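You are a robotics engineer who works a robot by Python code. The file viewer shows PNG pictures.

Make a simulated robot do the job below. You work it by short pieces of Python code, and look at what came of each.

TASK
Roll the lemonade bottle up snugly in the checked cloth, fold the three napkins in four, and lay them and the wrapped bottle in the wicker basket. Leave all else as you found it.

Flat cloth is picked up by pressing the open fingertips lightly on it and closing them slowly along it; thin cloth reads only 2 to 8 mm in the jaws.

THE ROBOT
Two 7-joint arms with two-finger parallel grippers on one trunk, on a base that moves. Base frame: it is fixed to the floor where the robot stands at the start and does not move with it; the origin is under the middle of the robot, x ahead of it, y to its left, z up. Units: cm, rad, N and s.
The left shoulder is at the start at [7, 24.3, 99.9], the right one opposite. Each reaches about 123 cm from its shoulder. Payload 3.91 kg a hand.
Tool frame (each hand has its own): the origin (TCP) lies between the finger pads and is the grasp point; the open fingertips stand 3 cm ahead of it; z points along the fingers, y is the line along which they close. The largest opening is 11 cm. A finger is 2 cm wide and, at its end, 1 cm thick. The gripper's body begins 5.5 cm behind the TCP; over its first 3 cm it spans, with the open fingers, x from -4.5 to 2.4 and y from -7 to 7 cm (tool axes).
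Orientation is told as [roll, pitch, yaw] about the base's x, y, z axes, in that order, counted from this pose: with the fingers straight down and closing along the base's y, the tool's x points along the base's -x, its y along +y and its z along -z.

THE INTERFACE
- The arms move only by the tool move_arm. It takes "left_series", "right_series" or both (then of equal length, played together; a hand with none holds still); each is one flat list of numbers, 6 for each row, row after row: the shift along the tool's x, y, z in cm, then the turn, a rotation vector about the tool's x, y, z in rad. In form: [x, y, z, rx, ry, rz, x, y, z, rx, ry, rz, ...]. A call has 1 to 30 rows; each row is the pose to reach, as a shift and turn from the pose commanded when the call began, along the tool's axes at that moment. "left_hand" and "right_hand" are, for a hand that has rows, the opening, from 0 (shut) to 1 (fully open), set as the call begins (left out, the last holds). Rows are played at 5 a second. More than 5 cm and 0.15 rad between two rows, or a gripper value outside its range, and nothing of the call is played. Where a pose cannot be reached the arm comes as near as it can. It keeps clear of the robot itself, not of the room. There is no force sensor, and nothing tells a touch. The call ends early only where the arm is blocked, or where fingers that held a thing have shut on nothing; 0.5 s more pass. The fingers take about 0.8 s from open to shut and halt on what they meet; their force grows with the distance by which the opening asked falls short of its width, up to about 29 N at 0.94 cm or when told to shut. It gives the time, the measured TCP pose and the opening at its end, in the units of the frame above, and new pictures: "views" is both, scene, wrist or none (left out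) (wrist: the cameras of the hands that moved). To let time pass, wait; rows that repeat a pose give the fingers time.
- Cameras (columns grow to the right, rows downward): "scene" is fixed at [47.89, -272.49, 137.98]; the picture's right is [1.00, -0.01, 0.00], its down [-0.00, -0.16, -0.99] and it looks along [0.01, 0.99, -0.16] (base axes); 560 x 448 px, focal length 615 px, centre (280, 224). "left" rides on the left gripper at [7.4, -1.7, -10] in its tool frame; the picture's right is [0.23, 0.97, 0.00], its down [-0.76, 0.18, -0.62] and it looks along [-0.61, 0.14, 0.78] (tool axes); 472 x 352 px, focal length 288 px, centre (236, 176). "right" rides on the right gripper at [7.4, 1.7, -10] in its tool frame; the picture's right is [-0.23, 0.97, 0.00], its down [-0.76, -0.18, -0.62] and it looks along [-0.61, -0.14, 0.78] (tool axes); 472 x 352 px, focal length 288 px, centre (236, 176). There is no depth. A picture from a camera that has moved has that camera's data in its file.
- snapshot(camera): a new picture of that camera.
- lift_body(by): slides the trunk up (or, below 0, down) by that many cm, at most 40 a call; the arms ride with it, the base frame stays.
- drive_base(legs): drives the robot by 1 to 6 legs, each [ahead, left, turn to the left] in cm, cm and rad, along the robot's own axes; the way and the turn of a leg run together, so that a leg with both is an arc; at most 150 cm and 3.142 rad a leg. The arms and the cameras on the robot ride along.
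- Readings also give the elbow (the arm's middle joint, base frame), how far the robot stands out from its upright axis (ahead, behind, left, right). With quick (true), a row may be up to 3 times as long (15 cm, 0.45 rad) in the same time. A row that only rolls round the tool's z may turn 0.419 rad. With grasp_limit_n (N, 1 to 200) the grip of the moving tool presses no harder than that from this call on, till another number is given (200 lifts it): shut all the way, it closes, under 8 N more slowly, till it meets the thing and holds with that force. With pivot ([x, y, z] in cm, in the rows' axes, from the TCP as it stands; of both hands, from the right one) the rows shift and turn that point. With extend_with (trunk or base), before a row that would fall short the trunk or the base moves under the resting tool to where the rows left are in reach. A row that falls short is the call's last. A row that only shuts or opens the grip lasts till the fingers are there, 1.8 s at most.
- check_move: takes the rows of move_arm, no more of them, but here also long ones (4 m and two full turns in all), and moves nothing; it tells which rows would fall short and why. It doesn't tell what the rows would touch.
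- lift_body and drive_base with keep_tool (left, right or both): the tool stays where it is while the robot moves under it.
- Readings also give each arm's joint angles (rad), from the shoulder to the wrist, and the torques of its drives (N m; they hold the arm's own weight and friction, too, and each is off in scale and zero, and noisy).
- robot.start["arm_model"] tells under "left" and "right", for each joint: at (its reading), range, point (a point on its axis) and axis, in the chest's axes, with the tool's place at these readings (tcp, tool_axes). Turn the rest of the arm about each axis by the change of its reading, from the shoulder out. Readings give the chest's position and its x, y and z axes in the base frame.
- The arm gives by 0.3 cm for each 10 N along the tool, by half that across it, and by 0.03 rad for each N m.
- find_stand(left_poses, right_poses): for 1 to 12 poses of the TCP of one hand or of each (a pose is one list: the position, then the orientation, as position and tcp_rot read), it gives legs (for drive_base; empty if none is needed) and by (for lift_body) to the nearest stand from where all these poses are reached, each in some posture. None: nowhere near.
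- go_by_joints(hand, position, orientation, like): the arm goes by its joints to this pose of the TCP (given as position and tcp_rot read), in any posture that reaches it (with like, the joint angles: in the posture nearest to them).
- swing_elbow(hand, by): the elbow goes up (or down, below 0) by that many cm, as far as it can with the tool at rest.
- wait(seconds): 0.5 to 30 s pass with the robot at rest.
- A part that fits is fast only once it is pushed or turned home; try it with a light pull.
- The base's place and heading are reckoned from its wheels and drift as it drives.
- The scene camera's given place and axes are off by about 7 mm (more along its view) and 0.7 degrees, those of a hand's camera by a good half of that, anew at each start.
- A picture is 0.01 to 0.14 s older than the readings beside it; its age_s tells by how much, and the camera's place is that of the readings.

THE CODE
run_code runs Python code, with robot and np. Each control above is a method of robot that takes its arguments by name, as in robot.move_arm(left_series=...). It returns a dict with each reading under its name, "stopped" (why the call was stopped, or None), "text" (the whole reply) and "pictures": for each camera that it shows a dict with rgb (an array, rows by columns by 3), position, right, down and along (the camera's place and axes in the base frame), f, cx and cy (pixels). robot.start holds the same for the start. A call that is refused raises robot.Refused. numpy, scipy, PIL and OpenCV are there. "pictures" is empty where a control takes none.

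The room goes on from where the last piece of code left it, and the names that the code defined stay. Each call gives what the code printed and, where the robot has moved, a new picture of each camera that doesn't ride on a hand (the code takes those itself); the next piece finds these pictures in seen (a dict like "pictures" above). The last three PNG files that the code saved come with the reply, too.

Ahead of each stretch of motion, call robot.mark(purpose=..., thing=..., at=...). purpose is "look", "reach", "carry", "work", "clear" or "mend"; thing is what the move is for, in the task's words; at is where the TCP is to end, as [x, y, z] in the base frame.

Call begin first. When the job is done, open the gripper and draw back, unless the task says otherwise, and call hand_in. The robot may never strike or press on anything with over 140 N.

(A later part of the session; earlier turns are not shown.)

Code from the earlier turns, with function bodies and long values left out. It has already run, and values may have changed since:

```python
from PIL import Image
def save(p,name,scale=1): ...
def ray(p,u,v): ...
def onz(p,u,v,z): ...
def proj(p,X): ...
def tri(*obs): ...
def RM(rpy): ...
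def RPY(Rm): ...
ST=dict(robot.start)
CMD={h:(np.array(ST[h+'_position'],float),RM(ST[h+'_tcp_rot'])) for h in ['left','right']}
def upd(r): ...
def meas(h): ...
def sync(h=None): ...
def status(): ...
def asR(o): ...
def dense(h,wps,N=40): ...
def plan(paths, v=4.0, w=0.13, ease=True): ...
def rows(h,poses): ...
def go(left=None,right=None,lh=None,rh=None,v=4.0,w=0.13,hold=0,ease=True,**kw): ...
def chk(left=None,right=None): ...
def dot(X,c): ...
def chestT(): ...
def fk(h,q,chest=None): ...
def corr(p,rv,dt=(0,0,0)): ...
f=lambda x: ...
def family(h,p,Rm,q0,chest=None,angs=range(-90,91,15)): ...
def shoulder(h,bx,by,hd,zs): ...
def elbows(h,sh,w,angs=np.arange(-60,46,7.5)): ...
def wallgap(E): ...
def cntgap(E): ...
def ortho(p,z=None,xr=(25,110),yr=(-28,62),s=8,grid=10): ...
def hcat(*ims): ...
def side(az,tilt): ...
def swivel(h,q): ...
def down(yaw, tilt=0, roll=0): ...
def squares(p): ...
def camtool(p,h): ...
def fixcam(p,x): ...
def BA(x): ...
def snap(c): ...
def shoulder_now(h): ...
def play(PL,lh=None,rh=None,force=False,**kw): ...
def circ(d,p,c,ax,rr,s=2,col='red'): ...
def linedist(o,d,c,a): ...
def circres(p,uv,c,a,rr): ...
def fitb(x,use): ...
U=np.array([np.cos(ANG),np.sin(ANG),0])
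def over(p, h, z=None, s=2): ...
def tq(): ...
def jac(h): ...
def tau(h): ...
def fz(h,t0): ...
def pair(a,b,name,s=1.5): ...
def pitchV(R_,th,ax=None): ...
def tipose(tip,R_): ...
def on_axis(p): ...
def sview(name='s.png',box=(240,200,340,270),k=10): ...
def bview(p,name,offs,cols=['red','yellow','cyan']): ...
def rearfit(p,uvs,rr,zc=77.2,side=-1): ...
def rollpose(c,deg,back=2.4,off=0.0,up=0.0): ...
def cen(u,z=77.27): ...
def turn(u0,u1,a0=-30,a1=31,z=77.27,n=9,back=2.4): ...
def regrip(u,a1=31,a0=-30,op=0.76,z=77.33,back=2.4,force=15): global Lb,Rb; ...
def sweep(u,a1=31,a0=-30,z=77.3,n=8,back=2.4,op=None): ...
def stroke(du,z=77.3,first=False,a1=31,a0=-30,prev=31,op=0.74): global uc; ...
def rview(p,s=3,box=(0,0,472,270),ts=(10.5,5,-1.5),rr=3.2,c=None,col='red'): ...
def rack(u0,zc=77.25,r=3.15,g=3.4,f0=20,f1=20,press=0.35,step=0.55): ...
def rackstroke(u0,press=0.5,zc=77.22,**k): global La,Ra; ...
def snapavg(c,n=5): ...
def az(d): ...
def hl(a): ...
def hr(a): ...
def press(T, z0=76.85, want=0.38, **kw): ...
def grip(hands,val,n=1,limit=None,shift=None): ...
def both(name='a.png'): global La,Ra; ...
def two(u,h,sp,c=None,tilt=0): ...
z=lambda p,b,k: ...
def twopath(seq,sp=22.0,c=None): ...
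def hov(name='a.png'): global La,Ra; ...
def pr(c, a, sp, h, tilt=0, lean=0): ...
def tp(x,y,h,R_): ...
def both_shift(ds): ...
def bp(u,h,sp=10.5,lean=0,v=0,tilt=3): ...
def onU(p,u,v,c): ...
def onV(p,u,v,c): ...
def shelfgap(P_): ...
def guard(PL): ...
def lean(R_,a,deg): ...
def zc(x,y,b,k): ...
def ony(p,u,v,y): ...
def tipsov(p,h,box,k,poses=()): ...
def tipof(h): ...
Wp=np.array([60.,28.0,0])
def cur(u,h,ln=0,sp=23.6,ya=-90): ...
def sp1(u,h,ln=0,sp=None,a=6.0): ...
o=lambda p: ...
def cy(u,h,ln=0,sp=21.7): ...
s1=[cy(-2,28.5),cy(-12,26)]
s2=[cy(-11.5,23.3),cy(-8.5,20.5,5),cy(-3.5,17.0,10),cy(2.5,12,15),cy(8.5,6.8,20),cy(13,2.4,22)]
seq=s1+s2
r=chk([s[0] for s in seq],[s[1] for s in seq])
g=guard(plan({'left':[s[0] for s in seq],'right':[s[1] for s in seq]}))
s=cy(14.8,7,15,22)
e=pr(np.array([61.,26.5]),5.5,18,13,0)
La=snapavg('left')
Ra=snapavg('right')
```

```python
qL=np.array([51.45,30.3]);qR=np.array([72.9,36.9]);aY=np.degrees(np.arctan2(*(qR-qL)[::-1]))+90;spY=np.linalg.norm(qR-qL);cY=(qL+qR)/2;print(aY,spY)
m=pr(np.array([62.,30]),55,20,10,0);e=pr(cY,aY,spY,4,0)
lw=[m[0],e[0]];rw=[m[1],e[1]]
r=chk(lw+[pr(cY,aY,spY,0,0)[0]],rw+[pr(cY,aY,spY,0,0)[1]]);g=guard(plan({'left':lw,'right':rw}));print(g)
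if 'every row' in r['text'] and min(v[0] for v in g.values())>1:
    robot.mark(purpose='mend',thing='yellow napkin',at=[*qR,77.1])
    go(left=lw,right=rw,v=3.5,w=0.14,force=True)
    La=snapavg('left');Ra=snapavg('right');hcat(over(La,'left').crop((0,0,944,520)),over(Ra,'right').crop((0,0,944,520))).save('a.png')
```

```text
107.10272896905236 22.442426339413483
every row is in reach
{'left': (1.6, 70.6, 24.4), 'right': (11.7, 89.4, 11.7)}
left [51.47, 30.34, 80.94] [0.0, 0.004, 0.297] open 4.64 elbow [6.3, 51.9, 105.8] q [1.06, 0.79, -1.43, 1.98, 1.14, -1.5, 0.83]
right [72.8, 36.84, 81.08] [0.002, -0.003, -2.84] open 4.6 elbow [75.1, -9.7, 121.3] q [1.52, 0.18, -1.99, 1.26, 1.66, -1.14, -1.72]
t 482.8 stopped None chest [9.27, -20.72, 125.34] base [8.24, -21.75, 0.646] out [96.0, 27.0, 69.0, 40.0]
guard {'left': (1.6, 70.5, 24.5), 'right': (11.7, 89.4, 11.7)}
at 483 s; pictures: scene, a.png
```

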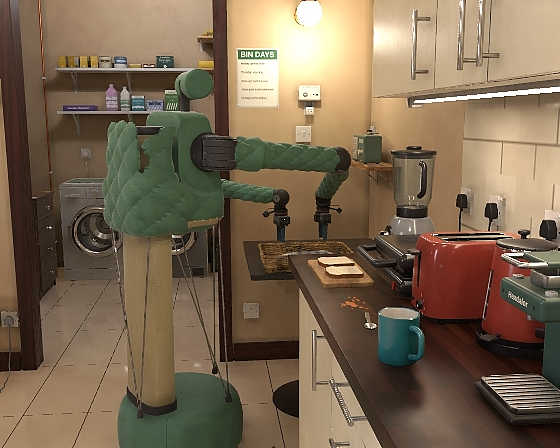

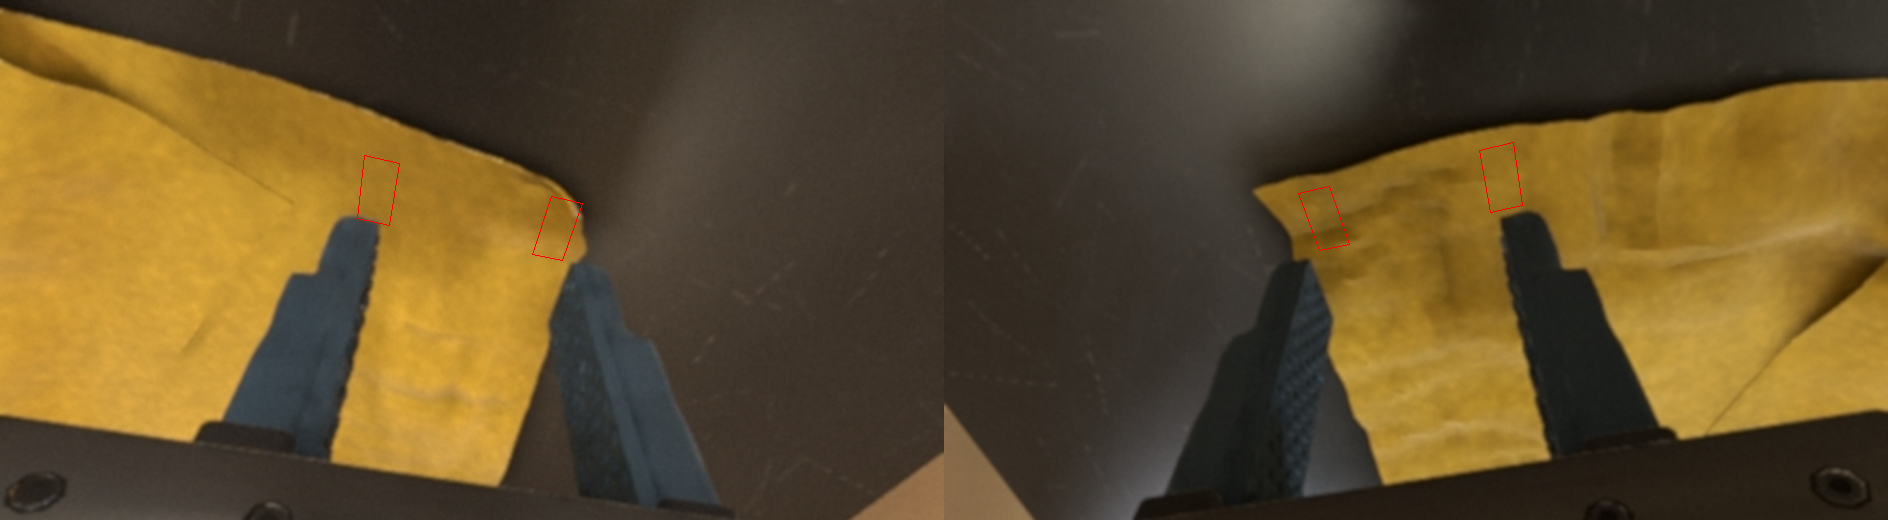

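```python
qL=qL+az(17)[:2]*0.4-az(107)[:2]*0.2;qR=qR+az(107)[:2]*0.0
press({'left':(qL,CMD['left'][1]),'right':(qR,CMD['right'][1])},z0=76.78,force=True)
grip(['left','right'],0.2,limit=7.9)
grip(['left','right'],0,n=4,limit=14)
both('a.png')
```

```text
z {'left': (77.13, np.float64(0.35)), 'right': (77.05, np.float64(0.27))}
open {'left': 2.25, 'right': 2.06} 486.3
open {'left': 0.21, 'right': 0.21} 488.3
at 488 s; pictures: scene, a.png
```

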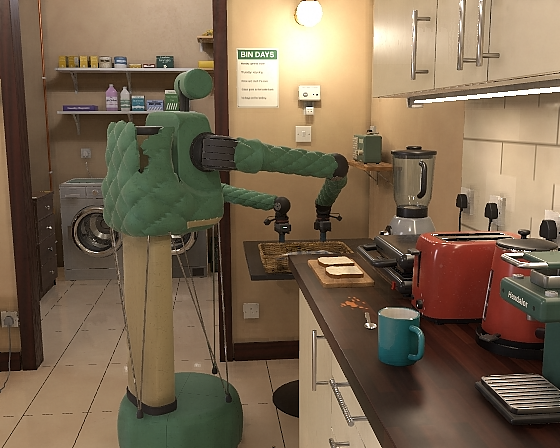

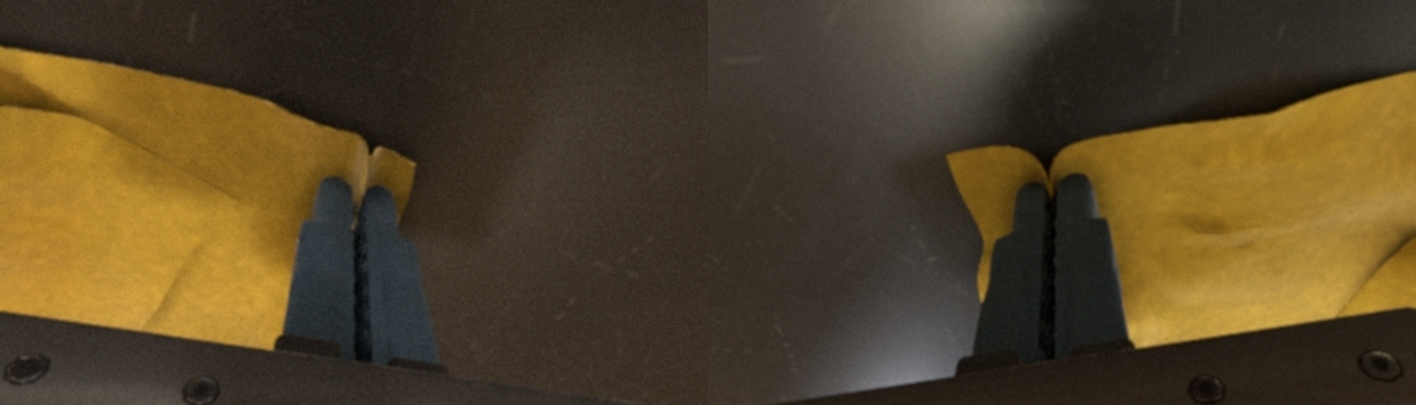

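```python
cY=(qL+qR)/2;spY=np.linalg.norm(qR-qL);aY=np.degrees(np.arctan2(*(qR-qL)[::-1]))+90;print(cY,spY,aY)
a0=107.1
seq=[pr(cY,a0,spY,1.5,0),pr(cY-az(107)[:2]*2,a0,spY+0.2,12,0),pr(cY-az(107)[:2]*3.5,a0-5,spY+0.4,24,0),pr(np.array([60.,29]),55,spY+0.4,27,0),pr(Wp[:2]+U[:2]*(-9),5.5,spY+0.4,26,0)]
r=chk([s[0] for s in seq],[s[1] for s in seq]);g=guard(plan({'left':[s[0] for s in seq],'right':[s[1] for s in seq]}));print(g)
if 'every row' in r['text'] and min(v[0] for v in g.values())>0.8:
    robot.mark(purpose='work',thing='yellow napkin',at=list(seq[-1][1][0].round(1)))
    go(left=[s[0] for s in seq],right=[s[1] for s in seq],v=2.8,w=0.12,hold=3,force=True)
    La=snap('left');Ra=snap('right');hcat(Image.fromarray(La['rgb']).resize((708,528)),Image.fromarray(Ra['rgb']).resize((708,528))).save('a.png')
    S9=snap('scene');z(S9,(240,165,340,260),9).save('s.png')
```

```text
[62.39549812 33.56284387] 22.043699397241827 107.6244375878755
every row is in reach
{'left': (1.6, 65.5, 32.1), 'right': (9.9, 90.1, 9.9)}
left [50.08, 38.29, 102.94] [-0.003, 0.004, -1.477] open 0.21 elbow [2.9, 55.4, 117.9] q [1.33, 0.92, -1.33, 2.03, 1.45, -1.68, -1.03]
right [52.15, 15.85, 103.21] [0.0, 0.002, 1.67] open 0.21 elbow [77.8, -22.5, 143.0] q [1.95, 0.4, -2.02, 2.13, 1.72, -1.14, 0.6]
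t 493.8 stopped None chest [9.19, -20.83, 125.55] base [8.24, -21.75, 0.646] out [76.0, 27.0, 74.0, 51.0]
guard {'left': (1.6, 65.8, 32.1), 'right': (9.9, 90.3, 9.9)}
at 496 s; pictures: scene, a.png, s.png
```

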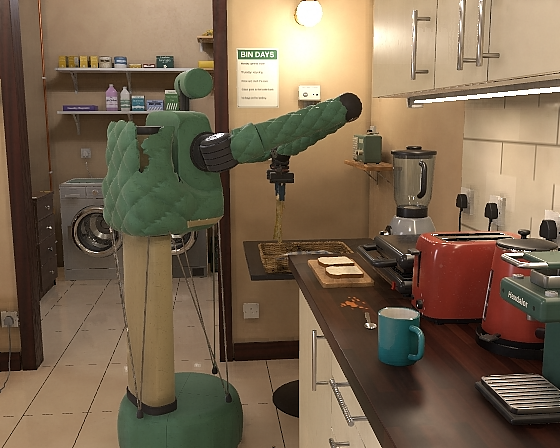

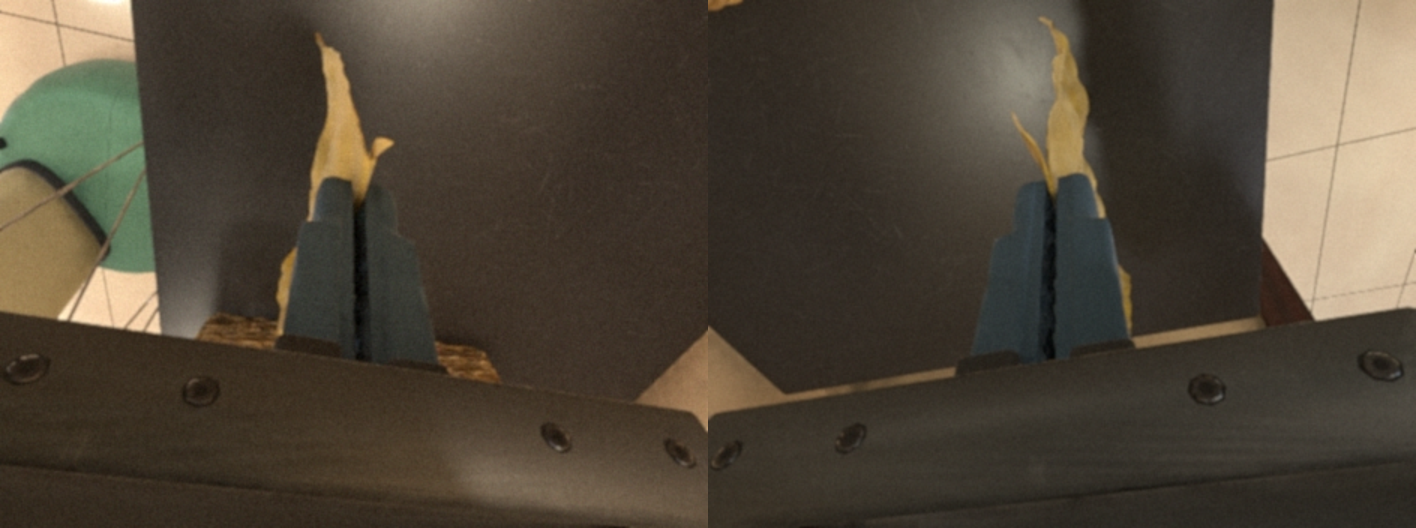

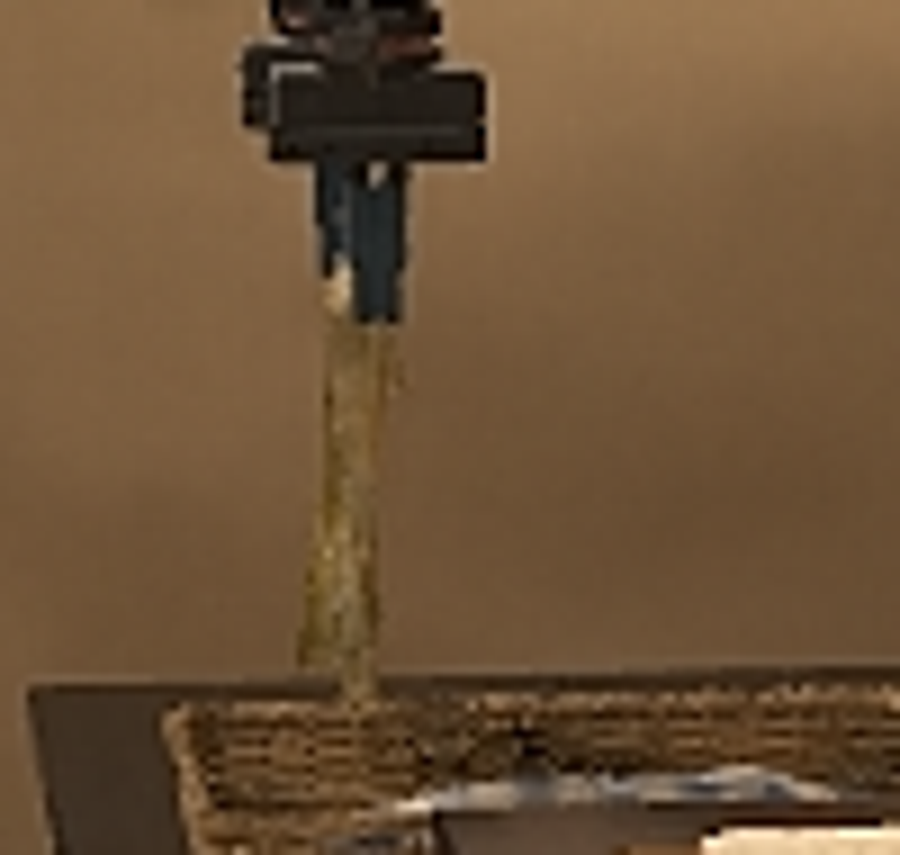

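```python
S_=spY+0.4
def cy(u,h,ln=0,sp=None): return pr(Wp[:2]+U[:2]*u,5.5,sp or S_,h,0,ln)
seq=[cy(-11,23.6),cy(-10,21.3),cy(-7,19.2,5),cy(-2.5,16,10),cy(3,11.3,13),cy(8.5,6,12),cy(12.8,1.6,3),cy(13.0,0.5,0)]
go(left=[s[0] for s in seq],right=[s[1] for s in seq],v=2.1,force=True,verbose=False)
s=cy(13.0,0)
press({'left':(s[0][0][:2],s[0][1]),'right':(s[1][0][:2],s[1][1])},z0=76.9,want=0.27)
for o0,o1 in[(0.2,2.4),(2.4,4.6)]:
    grip(['left','right'],o1/11,n=1,shift={'left':U*(o1-o0)/2,'right':U*(o1-o0)/2})
robot.mark(purpose='reach',thing='yellow napkin',at=[66,17,77.1])
s=cy(15.2,4,0);e=cy(5,10,0,23)
go(left=[s[0],e[0]],right=[s[1],e[1]],v=3.2)
La=snapavg('left');Ra=snapavg('right');hcat(Image.fromarray(La['rgb']).resize((708,528)),Image.fromarray(Ra['rgb']).resize((708,528))).save('a.png')
hcat(ortho(La,xr=(46,84),yr=(10,48),s=22,grid=2),ortho(Ra,xr=(46,84),yr=(10,48),s=22,grid=2)).save('b.png')
```

```text
z {'left': (77.18, np.float64(0.28)), 'right': (77.14, np.float64(0.24))}
open {'left': 2.42, 'right': 2.42} 501.7
open {'left': 4.62, 'right': 4.62} 502.5
left [63.91, 39.91, 86.98] [0.002, -0.002, -1.478] open 4.62 elbow [14.7, 51.8, 111.0] q [1.23, 0.67, -1.44, 1.65, 1.29, -1.5, -1.15]
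right [66.06, 16.91, 87.15] [-0.002, 0.0, 1.672] open 4.62 elbow [80.6, -23.9, 132.6] q [1.75, 0.45, -2.17, 1.89, 1.56, -1.03, 0.36]
t 504.5 stopped None chest [9.43, -20.85, 125.5] base [8.24, -21.75, 0.646] out [88.0, 27.0, 64.0, 54.0]
guard {'left': (3.8, 88.3, 13.5), 'right': (10.2, 77.8, 10.2)}
at 505 s; pictures: scene, a.png, b.png
```

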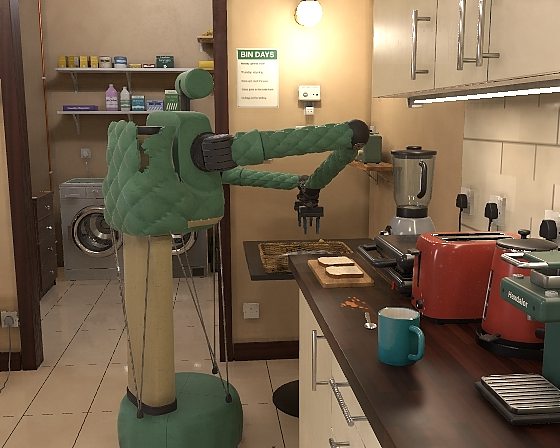

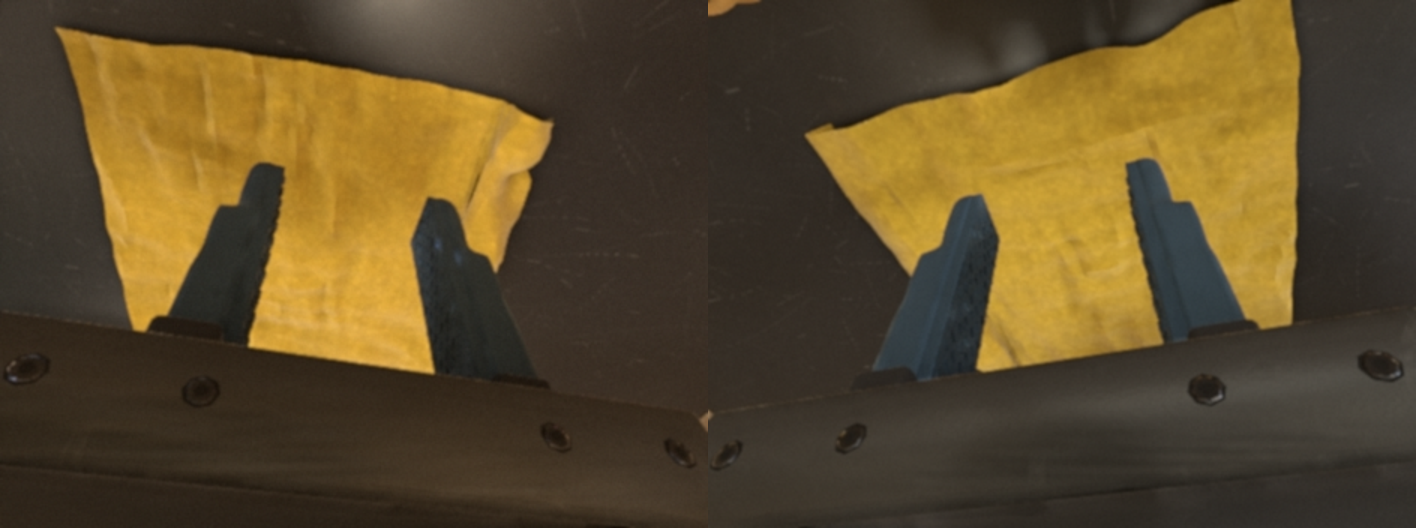

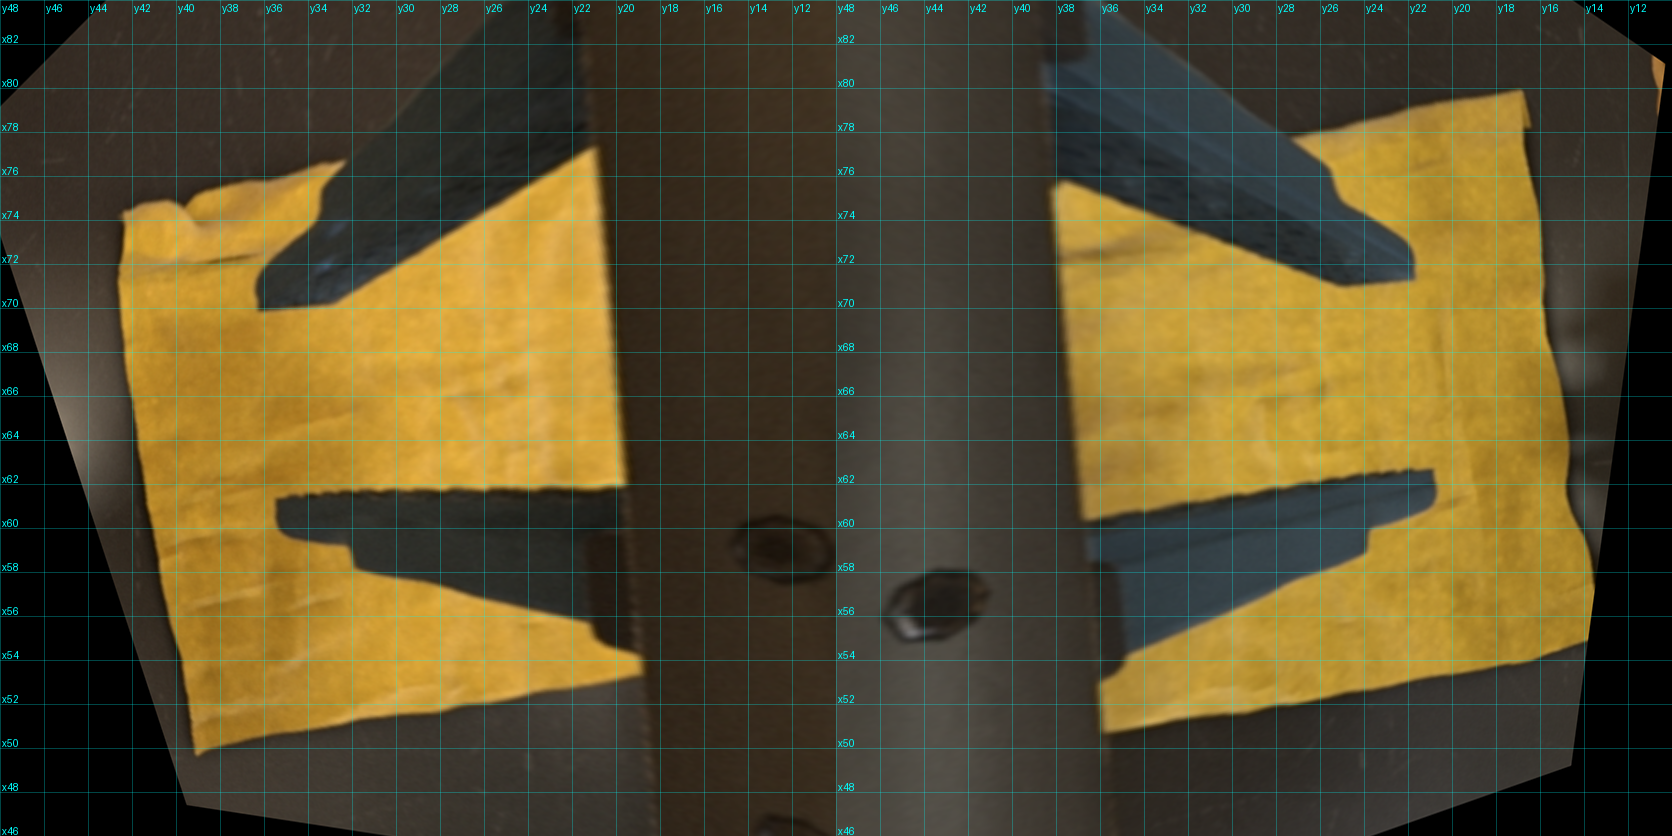

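```python
pL=np.array([64.1,39.9]);pR=np.array([67.5,17.3]);Rl=hl(9);Rr_=hr(9)
go(left=[(np.r_[pL,79.5],Rl)],right=[(np.r_[pR,79.5],Rr_)],v=3,verbose=False)
press({'left':(pL,Rl),'right':(pR,Rr_)},z0=76.75)
L0_=snapavg('left',3);R0_=snapavg('right',3)
grip(['left','right'],0.2,limit=7.9)
grip(['left','right'],0,n=4,limit=14)
La=snapavg('left',3);Ra=snapavg('right',3);pair(La,Ra,'a.png')
oL=lambda p:ortho(p,xr=(50,82),yr=(30,46),s=22,grid=2);oR=lambda p:ortho(p,xr=(50,82),yr=(12,28),s=22,grid=2)
hcat(oL(L0_),oR(R0_),oL(La),oR(Ra)).save('b.png')
```

```text
z {'left': (77.11, np.float64(0.36)), 'right': (77.06, np.float64(0.31))}
open {'left': 2.18, 'right': 2.16} 509.1
open {'left': 0.21, 'right': 0.19} 511.0
at 511 s; pictures: scene, a.png, b.png
```

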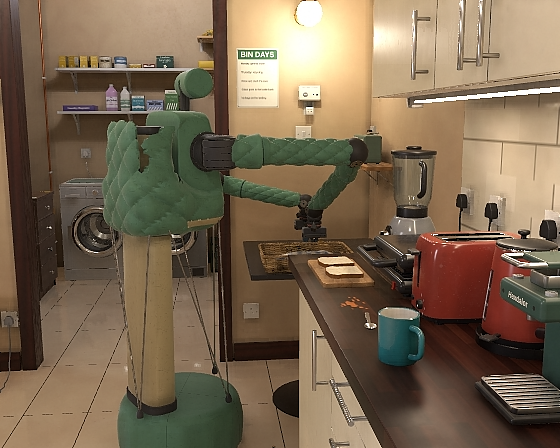

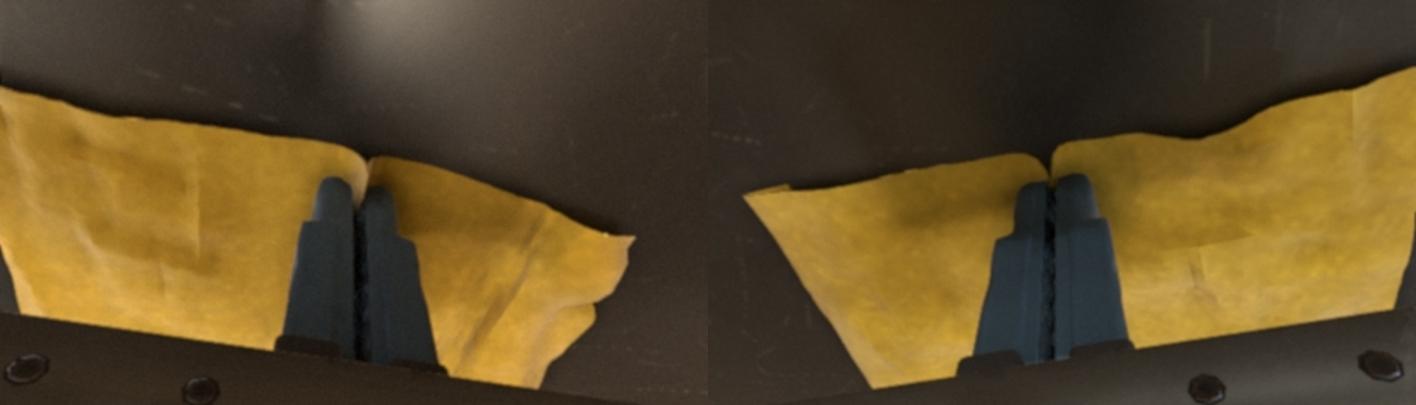

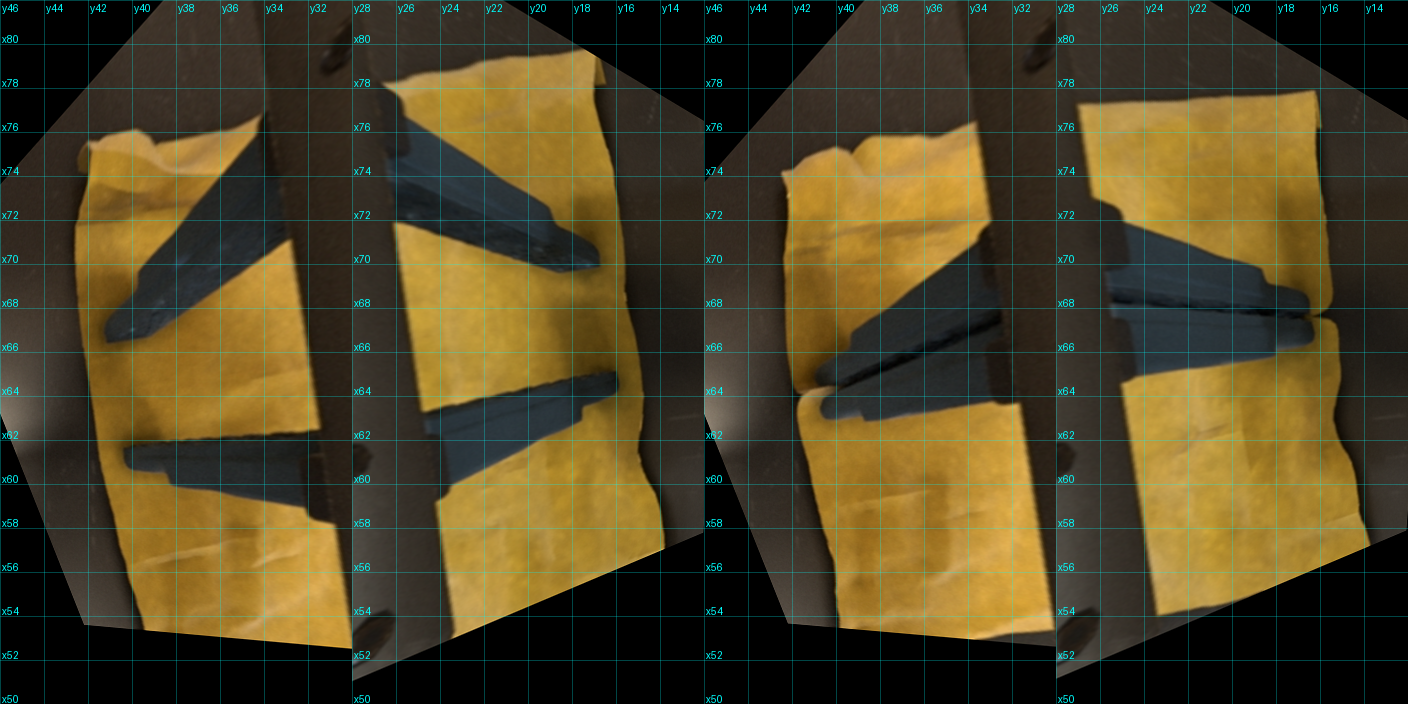

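```python
Cp=(pL+pR)/2;spP=np.linalg.norm(pL-pR);print(Cp,spP)
seq=[sp1(0.1,1.5,0,spP,8.6),sp1(2,8,0,spP+0.3,8),sp1(6,14,0,spP+0.5,7),sp1(10,15.2,0,spP+0.5,6)]
robot.mark(purpose='work',thing='yellow napkin',at=list(sp1(-4,1.6,-25)[1][0].round(1)))
go(left=[s[0] for s in seq],right=[s[1] for s in seq],v=2.3,hold=3)
La=snap('left');Ra=snap('right');hcat(z(La,(130,0,330,240),4),z(Ra,(140,0,340,240),4)).save('a.png')
```

```text
[65.8 28.6] 22.854321254414884
left [74.65, 41.17, 92.15] [-0.002, 0.0, -1.466] open 0.21 elbow [24.2, 48.5, 113.5] q [1.31, 0.5, -1.41, 1.39, 1.33, -1.56, -1.23]
right [77.04, 17.9, 92.33] [0.003, 0.005, 1.681] open 0.19 elbow [81.4, -27.9, 133.2] q [1.77, 0.53, -2.09, 1.73, 1.68, -1.13, 0.09]
t 513.9 stopped None chest [9.55, -20.88, 125.53] base [8.24, -21.75, 0.646] out [97.0, 27.0, 56.0, 58.0]
guard {'left': (5.0, 85.8, 8.9), 'right': (8.6, 74.4, 8.6)}
at 515 s; pictures: scene, a.png
```

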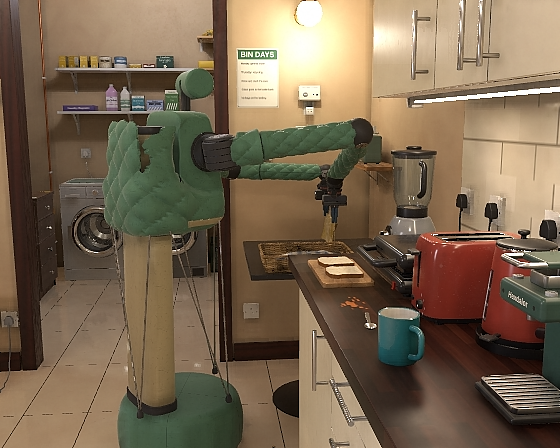

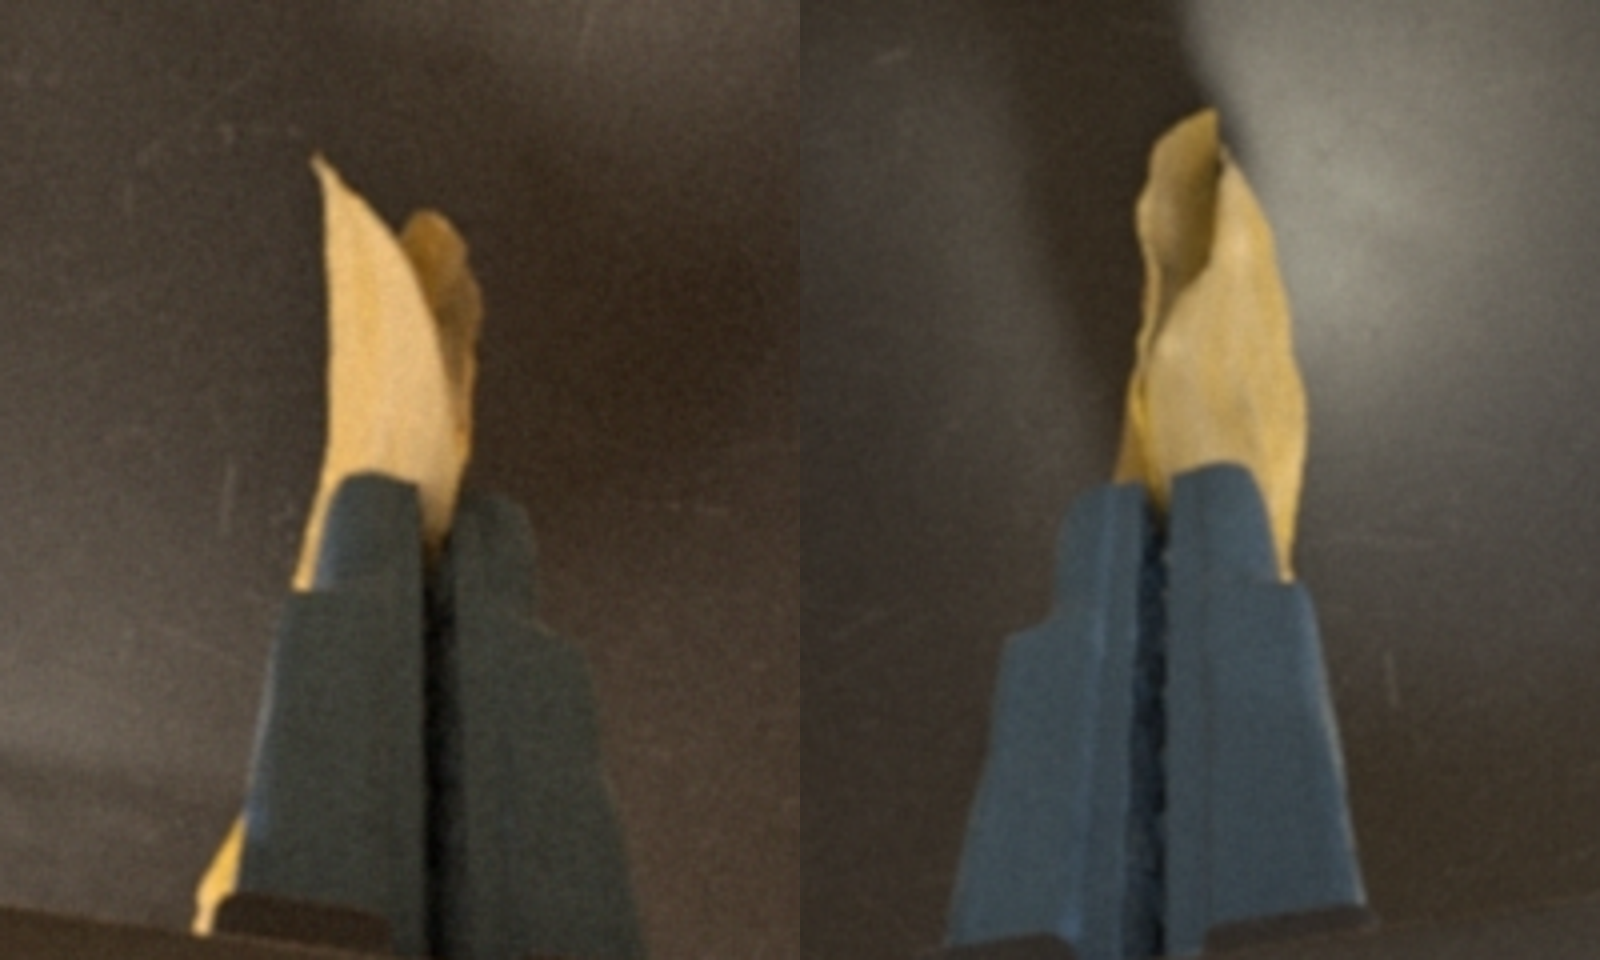

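```python
S_=spP+0.4
s1=[sp1(0,15,0,S_),sp1(-8.5,14.0,0,S_)]
s2=[sp1(-7.5,12.2,4,S_),sp1(-4,11.0,10,S_),sp1(0,8.8,16,S_),sp1(3.8,5.2,21,S_),sp1(6.3,1.7,24,S_)]
seq=s1+s2
r=chk([s[0] for s in seq],[s[1] for s in seq]);g=guard(plan({'left':[s[0] for s in seq],'right':[s[1] for s in seq]}));print(g)
if 'every row' in r['text'] and min(v[0] for v in g.values())>0.8:
    robot.mark(purpose='work',thing='yellow napkin',at=list(seq[-1][1][0].round(1)))
    go(left=[s[0] for s in s1],right=[s[1] for s in s1],v=2.4,hold=1,force=True,verbose=False)
    go(left=[s[0] for s in s2],right=[s[1] for s in s2],v=1.8,w=0.1,force=True)
    La=snapavg('left',3);Ra=snapavg('right',3);pair(La,Ra,'a.png')
    hcat(ortho(La,xr=(54,80),yr=(10,48),s=22,grid=2),ortho(Ra,xr=(54,80),yr=(10,48),s=22,grid=2)).save('b.png')
```

```text
every row is in reach
{'left': (1.6, 94.0, 11.1), 'right': (8.0, 82.3, 8.0)}
left [72.2, 40.87, 78.4] [-0.417, 0.003, -1.466] open 0.21 elbow [30.3, 43.1, 108.6] q [1.24, 0.34, -1.54, 1.08, 1.41, -1.75, -1.35]
right [74.5, 17.7, 78.51] [0.421, -0.002, 1.681] open 0.19 elbow [81.4, -26.7, 119.8] q [1.48, 0.51, -2.0, 1.5, 1.98, -1.14, -0.22]
t 521.1 stopped None chest [9.61, -20.92, 125.51] base [8.24, -21.75, 0.646] out [102.0, 27.0, 47.0, 58.0]
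guard {'left': (1.7, 94.1, 11.9), 'right': (8.0, 82.4, 8.0)}
at 521 s; pictures: scene, a.png, b.png
```

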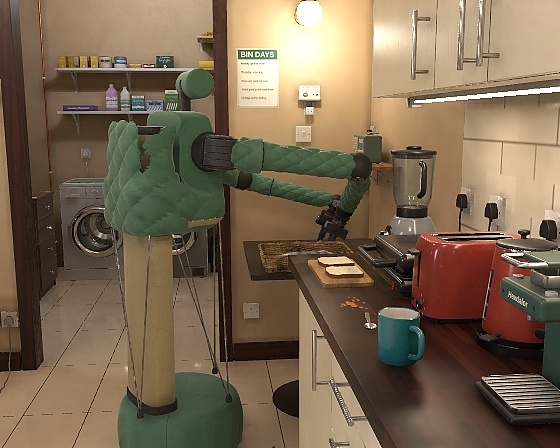

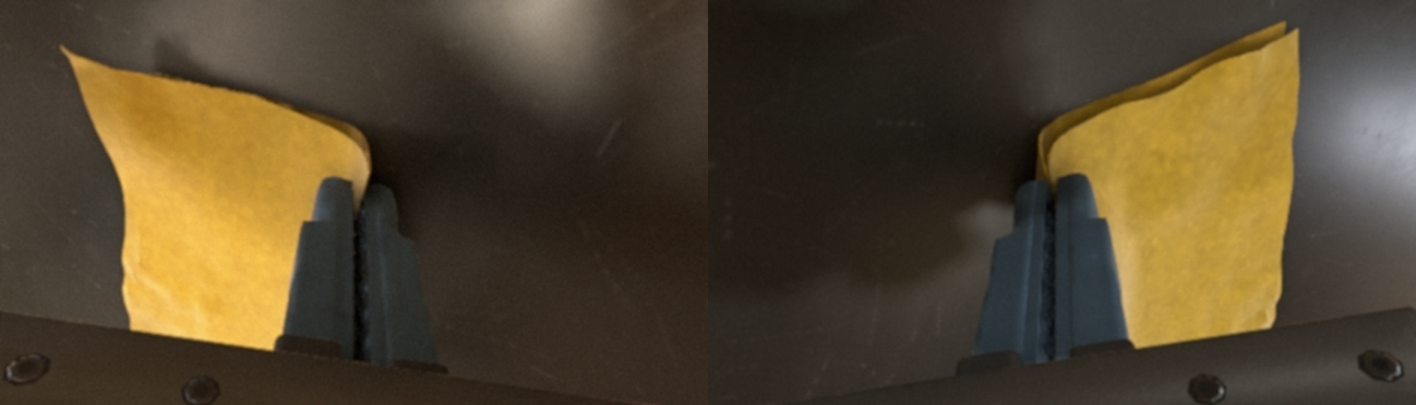

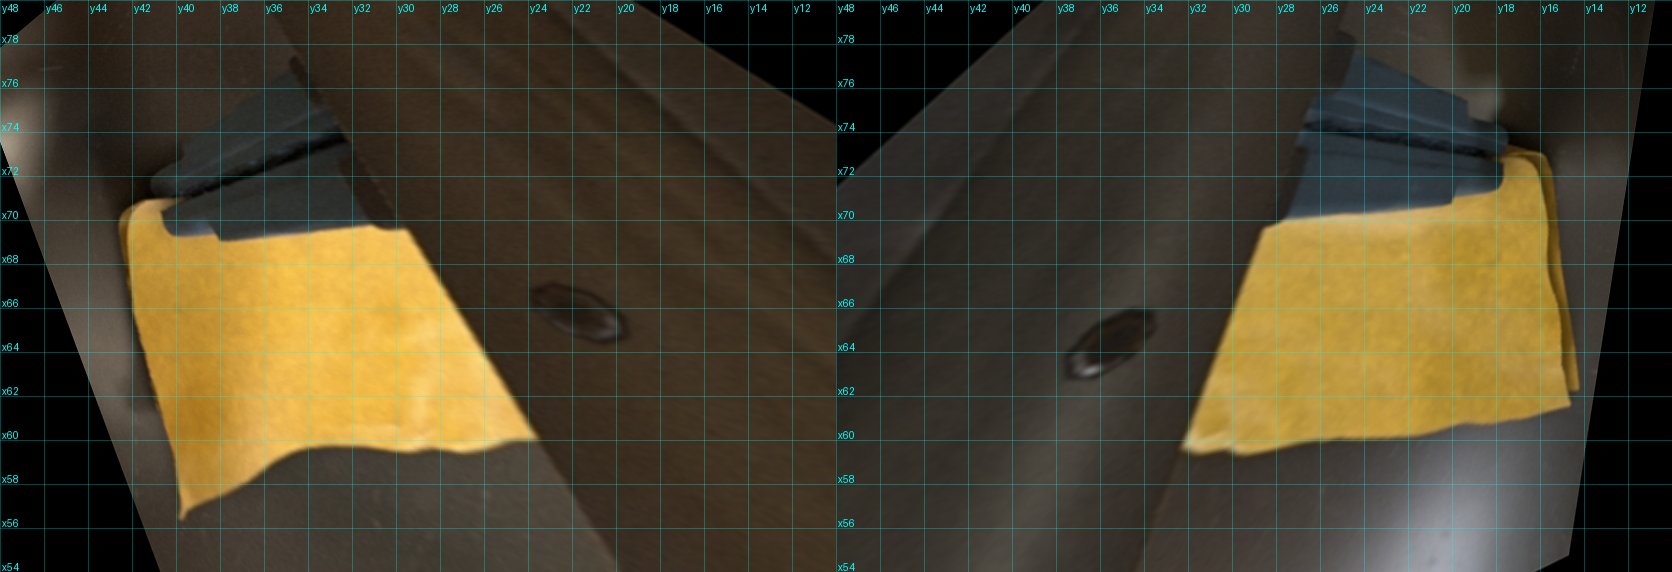

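```python
s=sp1(8.1,1.8,24,S_)
play({'left':[CMD['left'],s[0]],'right':[CMD['right'],s[1]]},lh=0.3,rh=0.3,verbose=False,force=True)
robot.mark(purpose='reach',thing='yellow napkin',at=[72.5,29,77.1])
s=sp1(9.2,3.6,19,S_);s2=sp1(6.5,8,6,S_-1,15);m=pr(np.array([68.,28.5]),55,16,8.5,2);e=pr(np.array([67.,28.5]),96,10.8,7.5,4)
seq=[s,s2,m,e]
r=chk([s[0] for s in seq],[s[1] for s in seq]);g=guard(plan({'left':[s[0] for s in seq],'right':[s[1] for s in seq]}));print(g)
if 'every row' in r['text'] and min(v[0] for v in g.values())>0.8:
    go(left=[s[0] for s in seq],right=[s[1] for s in seq],lh=0.42,rh=0.42,v=3.2,w=0.14,force=True)
La=snapavg('left');Ra=snapavg('right');hcat(over(La,'left').crop((0,0,944,520)),over(Ra,'right').crop((0,0,944,520))).save('a.png')
hcat(ortho(La,xr=(54,80),yr=(10,48),s=22,grid=2),ortho(Ra,xr=(54,80),yr=(10,48),s=22,grid=2)).save('b.png')
```

```text
every row is in reach
{'left': (3.7, 94.4, 10.3), 'right': (6.6, 82.7, 6.6)}
left [61.52, 27.91, 84.45] [0.002, -0.07, 0.103] open 4.62 elbow [14.5, 49.2, 103.9] q [1.06, 0.63, -1.34, 1.86, 1.11, -1.55, 0.63]
right [72.56, 29.02, 84.52] [-0.002, -0.073, -3.033] open 4.6 elbow [78.9, -17.2, 124.4] q [1.58, 0.33, -1.99, 1.48, 1.69, -1.14, -1.5]
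t 526.6 stopped None chest [9.38, -20.83, 125.45] base [8.24, -21.75, 0.646] out [90.0, 27.0, 62.0, 48.0]
guard {'left': (3.7, 94.3, 10.2), 'right': (6.6, 82.7, 6.6)}
at 527 s; pictures: scene, a.png, b.png
```

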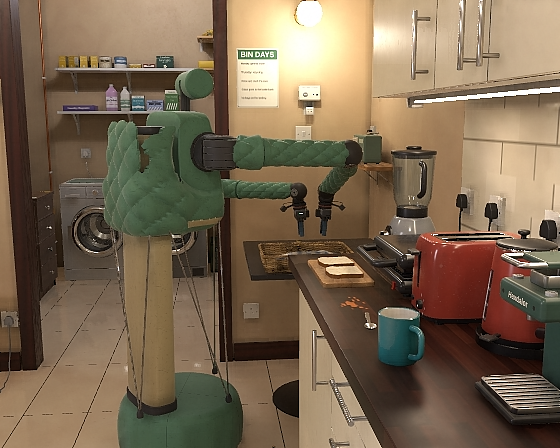

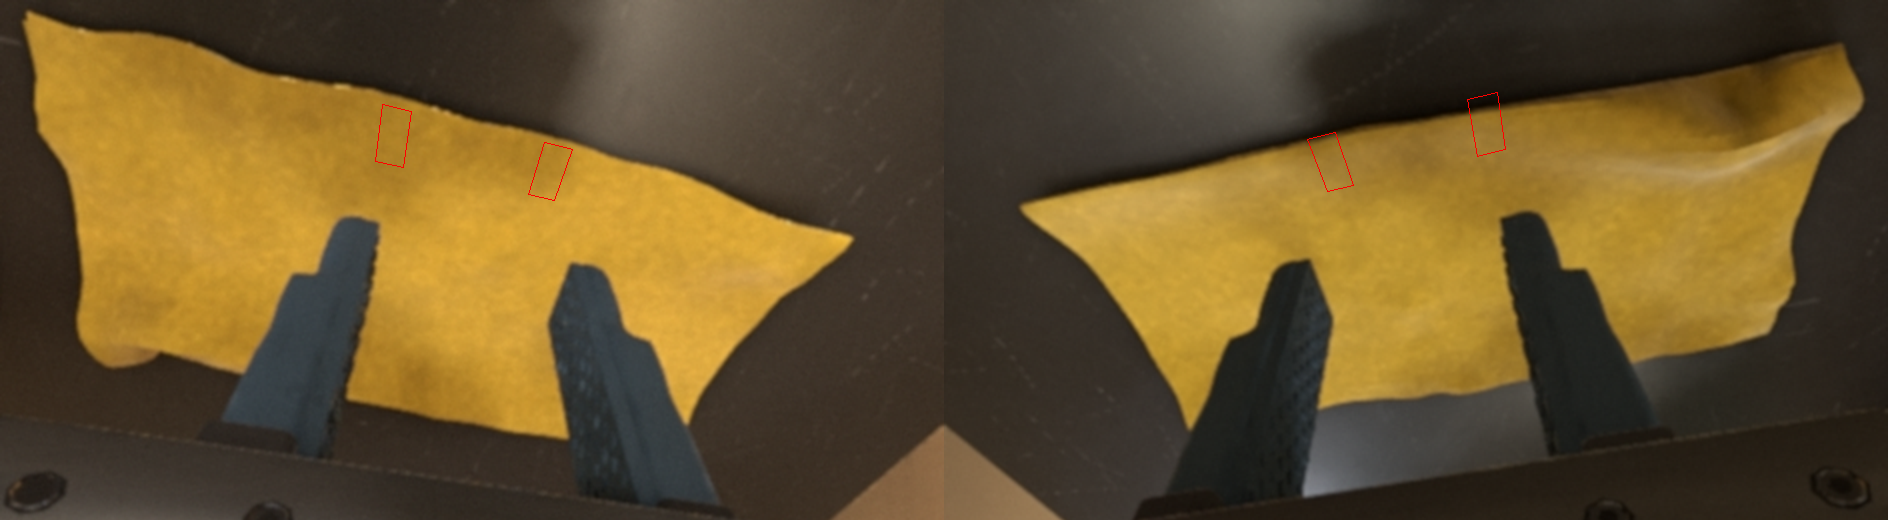

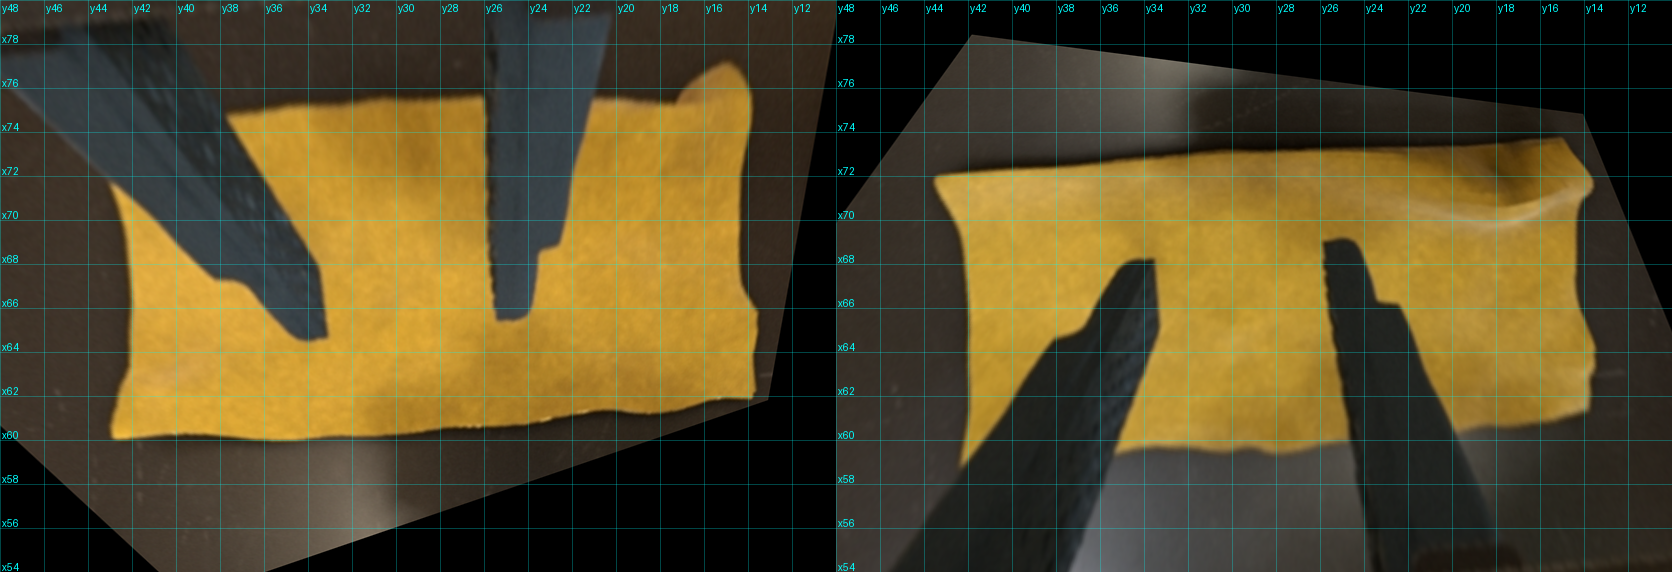

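```python
tL=np.array([61.9,28.1]);tR=np.array([72.6,28.45]);cP=(tL+tR)/2;spP=np.linalg.norm(tR-tL);aP=np.degrees(np.arctan2(*(tR-tL)[::-1]))+90;print(cP,spP,aP)
l3,r3=pr(cP,aP,spP,0,2);l4,r4=pr(cP,aP,spP,3,2)
go(left=[l4],right=[r4],v=3,verbose=False)
press({'left':(l3[0][:2],l3[1]),'right':(r3[0][:2],r3[1])},z0=76.8,want=0.4)
hov('b.png')
grip(['left','right'],0.2,limit=7.9)
grip(['left','right'],0,n=4,limit=14)
both('a.png')
```

```text
[67.25  28.275] 10.705722768687778 91.87349301359991
z {'left': (77.2, np.float64(0.4)), 'right': (77.08, np.float64(0.28))}
!! left err 0.47 stopped in row 1 (left hand): the held thing left the tool; the commanded pose is now the measured one
!! right err 0.31 stopped in row 1 (left hand): the held thing left the tool; the commanded pose is now the measured one
time_s: 531.8
left_position: [61.98, 28.12, 77.23]
left_tcp_rot: [0.0, -0.037, 0.033]
left_opening: 2.08
left_joint angles: [1.005, 0.595, -1.382, 1.754, 1.063, -1.482, 0.518]
left_joint torques: [42.36, 0.29, 14.34, 10.31, 0.42, -0.14, -0.04]
left_elbow: [14.9, 47.6, 101.4]
right_position: [72.79, 28.51, 77.09]
right_tcp_rot: [0.002, -0.037, -3.107]
right_opening: 2.16
right_joint angles: [1.496, 0.305, -2.028, 1.422, 1.599, -1.075, -1.412]
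right_joint torques: [49.32, -0.2, 16.12, -1.07, -0.14, 0.05, 0.24]
right_elbow: [78.2, -16.1, 120.3]
left joints allow a turn about the tool's z of: [3.665, -3.142]
right joints allow a turn about the tool's z of: [4.363, -1.571]
trunk travel left (down, up): [-70.5, 23.5]
robot x, y, heading: [8.24, -21.75, 0.646]
stands out: [90.0, 27.0, 60.0, 47.0]
chest position: [9.35, -20.85, 125.88]
chest axes: [[0.8002, 0.5997, -0.0106], [-0.5997, 0.8002, -0.001], [0.0079, 0.0072, 0.9999]]
stopped in row 1 (left hand): the held thing left the tool; the commanded pose is now the measured one
open {'left': 2.08, 'right': 2.16} 531.8
open {'left': 0.21, 'right': 0.32} 533.7
at 534 s; pictures: scene, b.png, a.png
```

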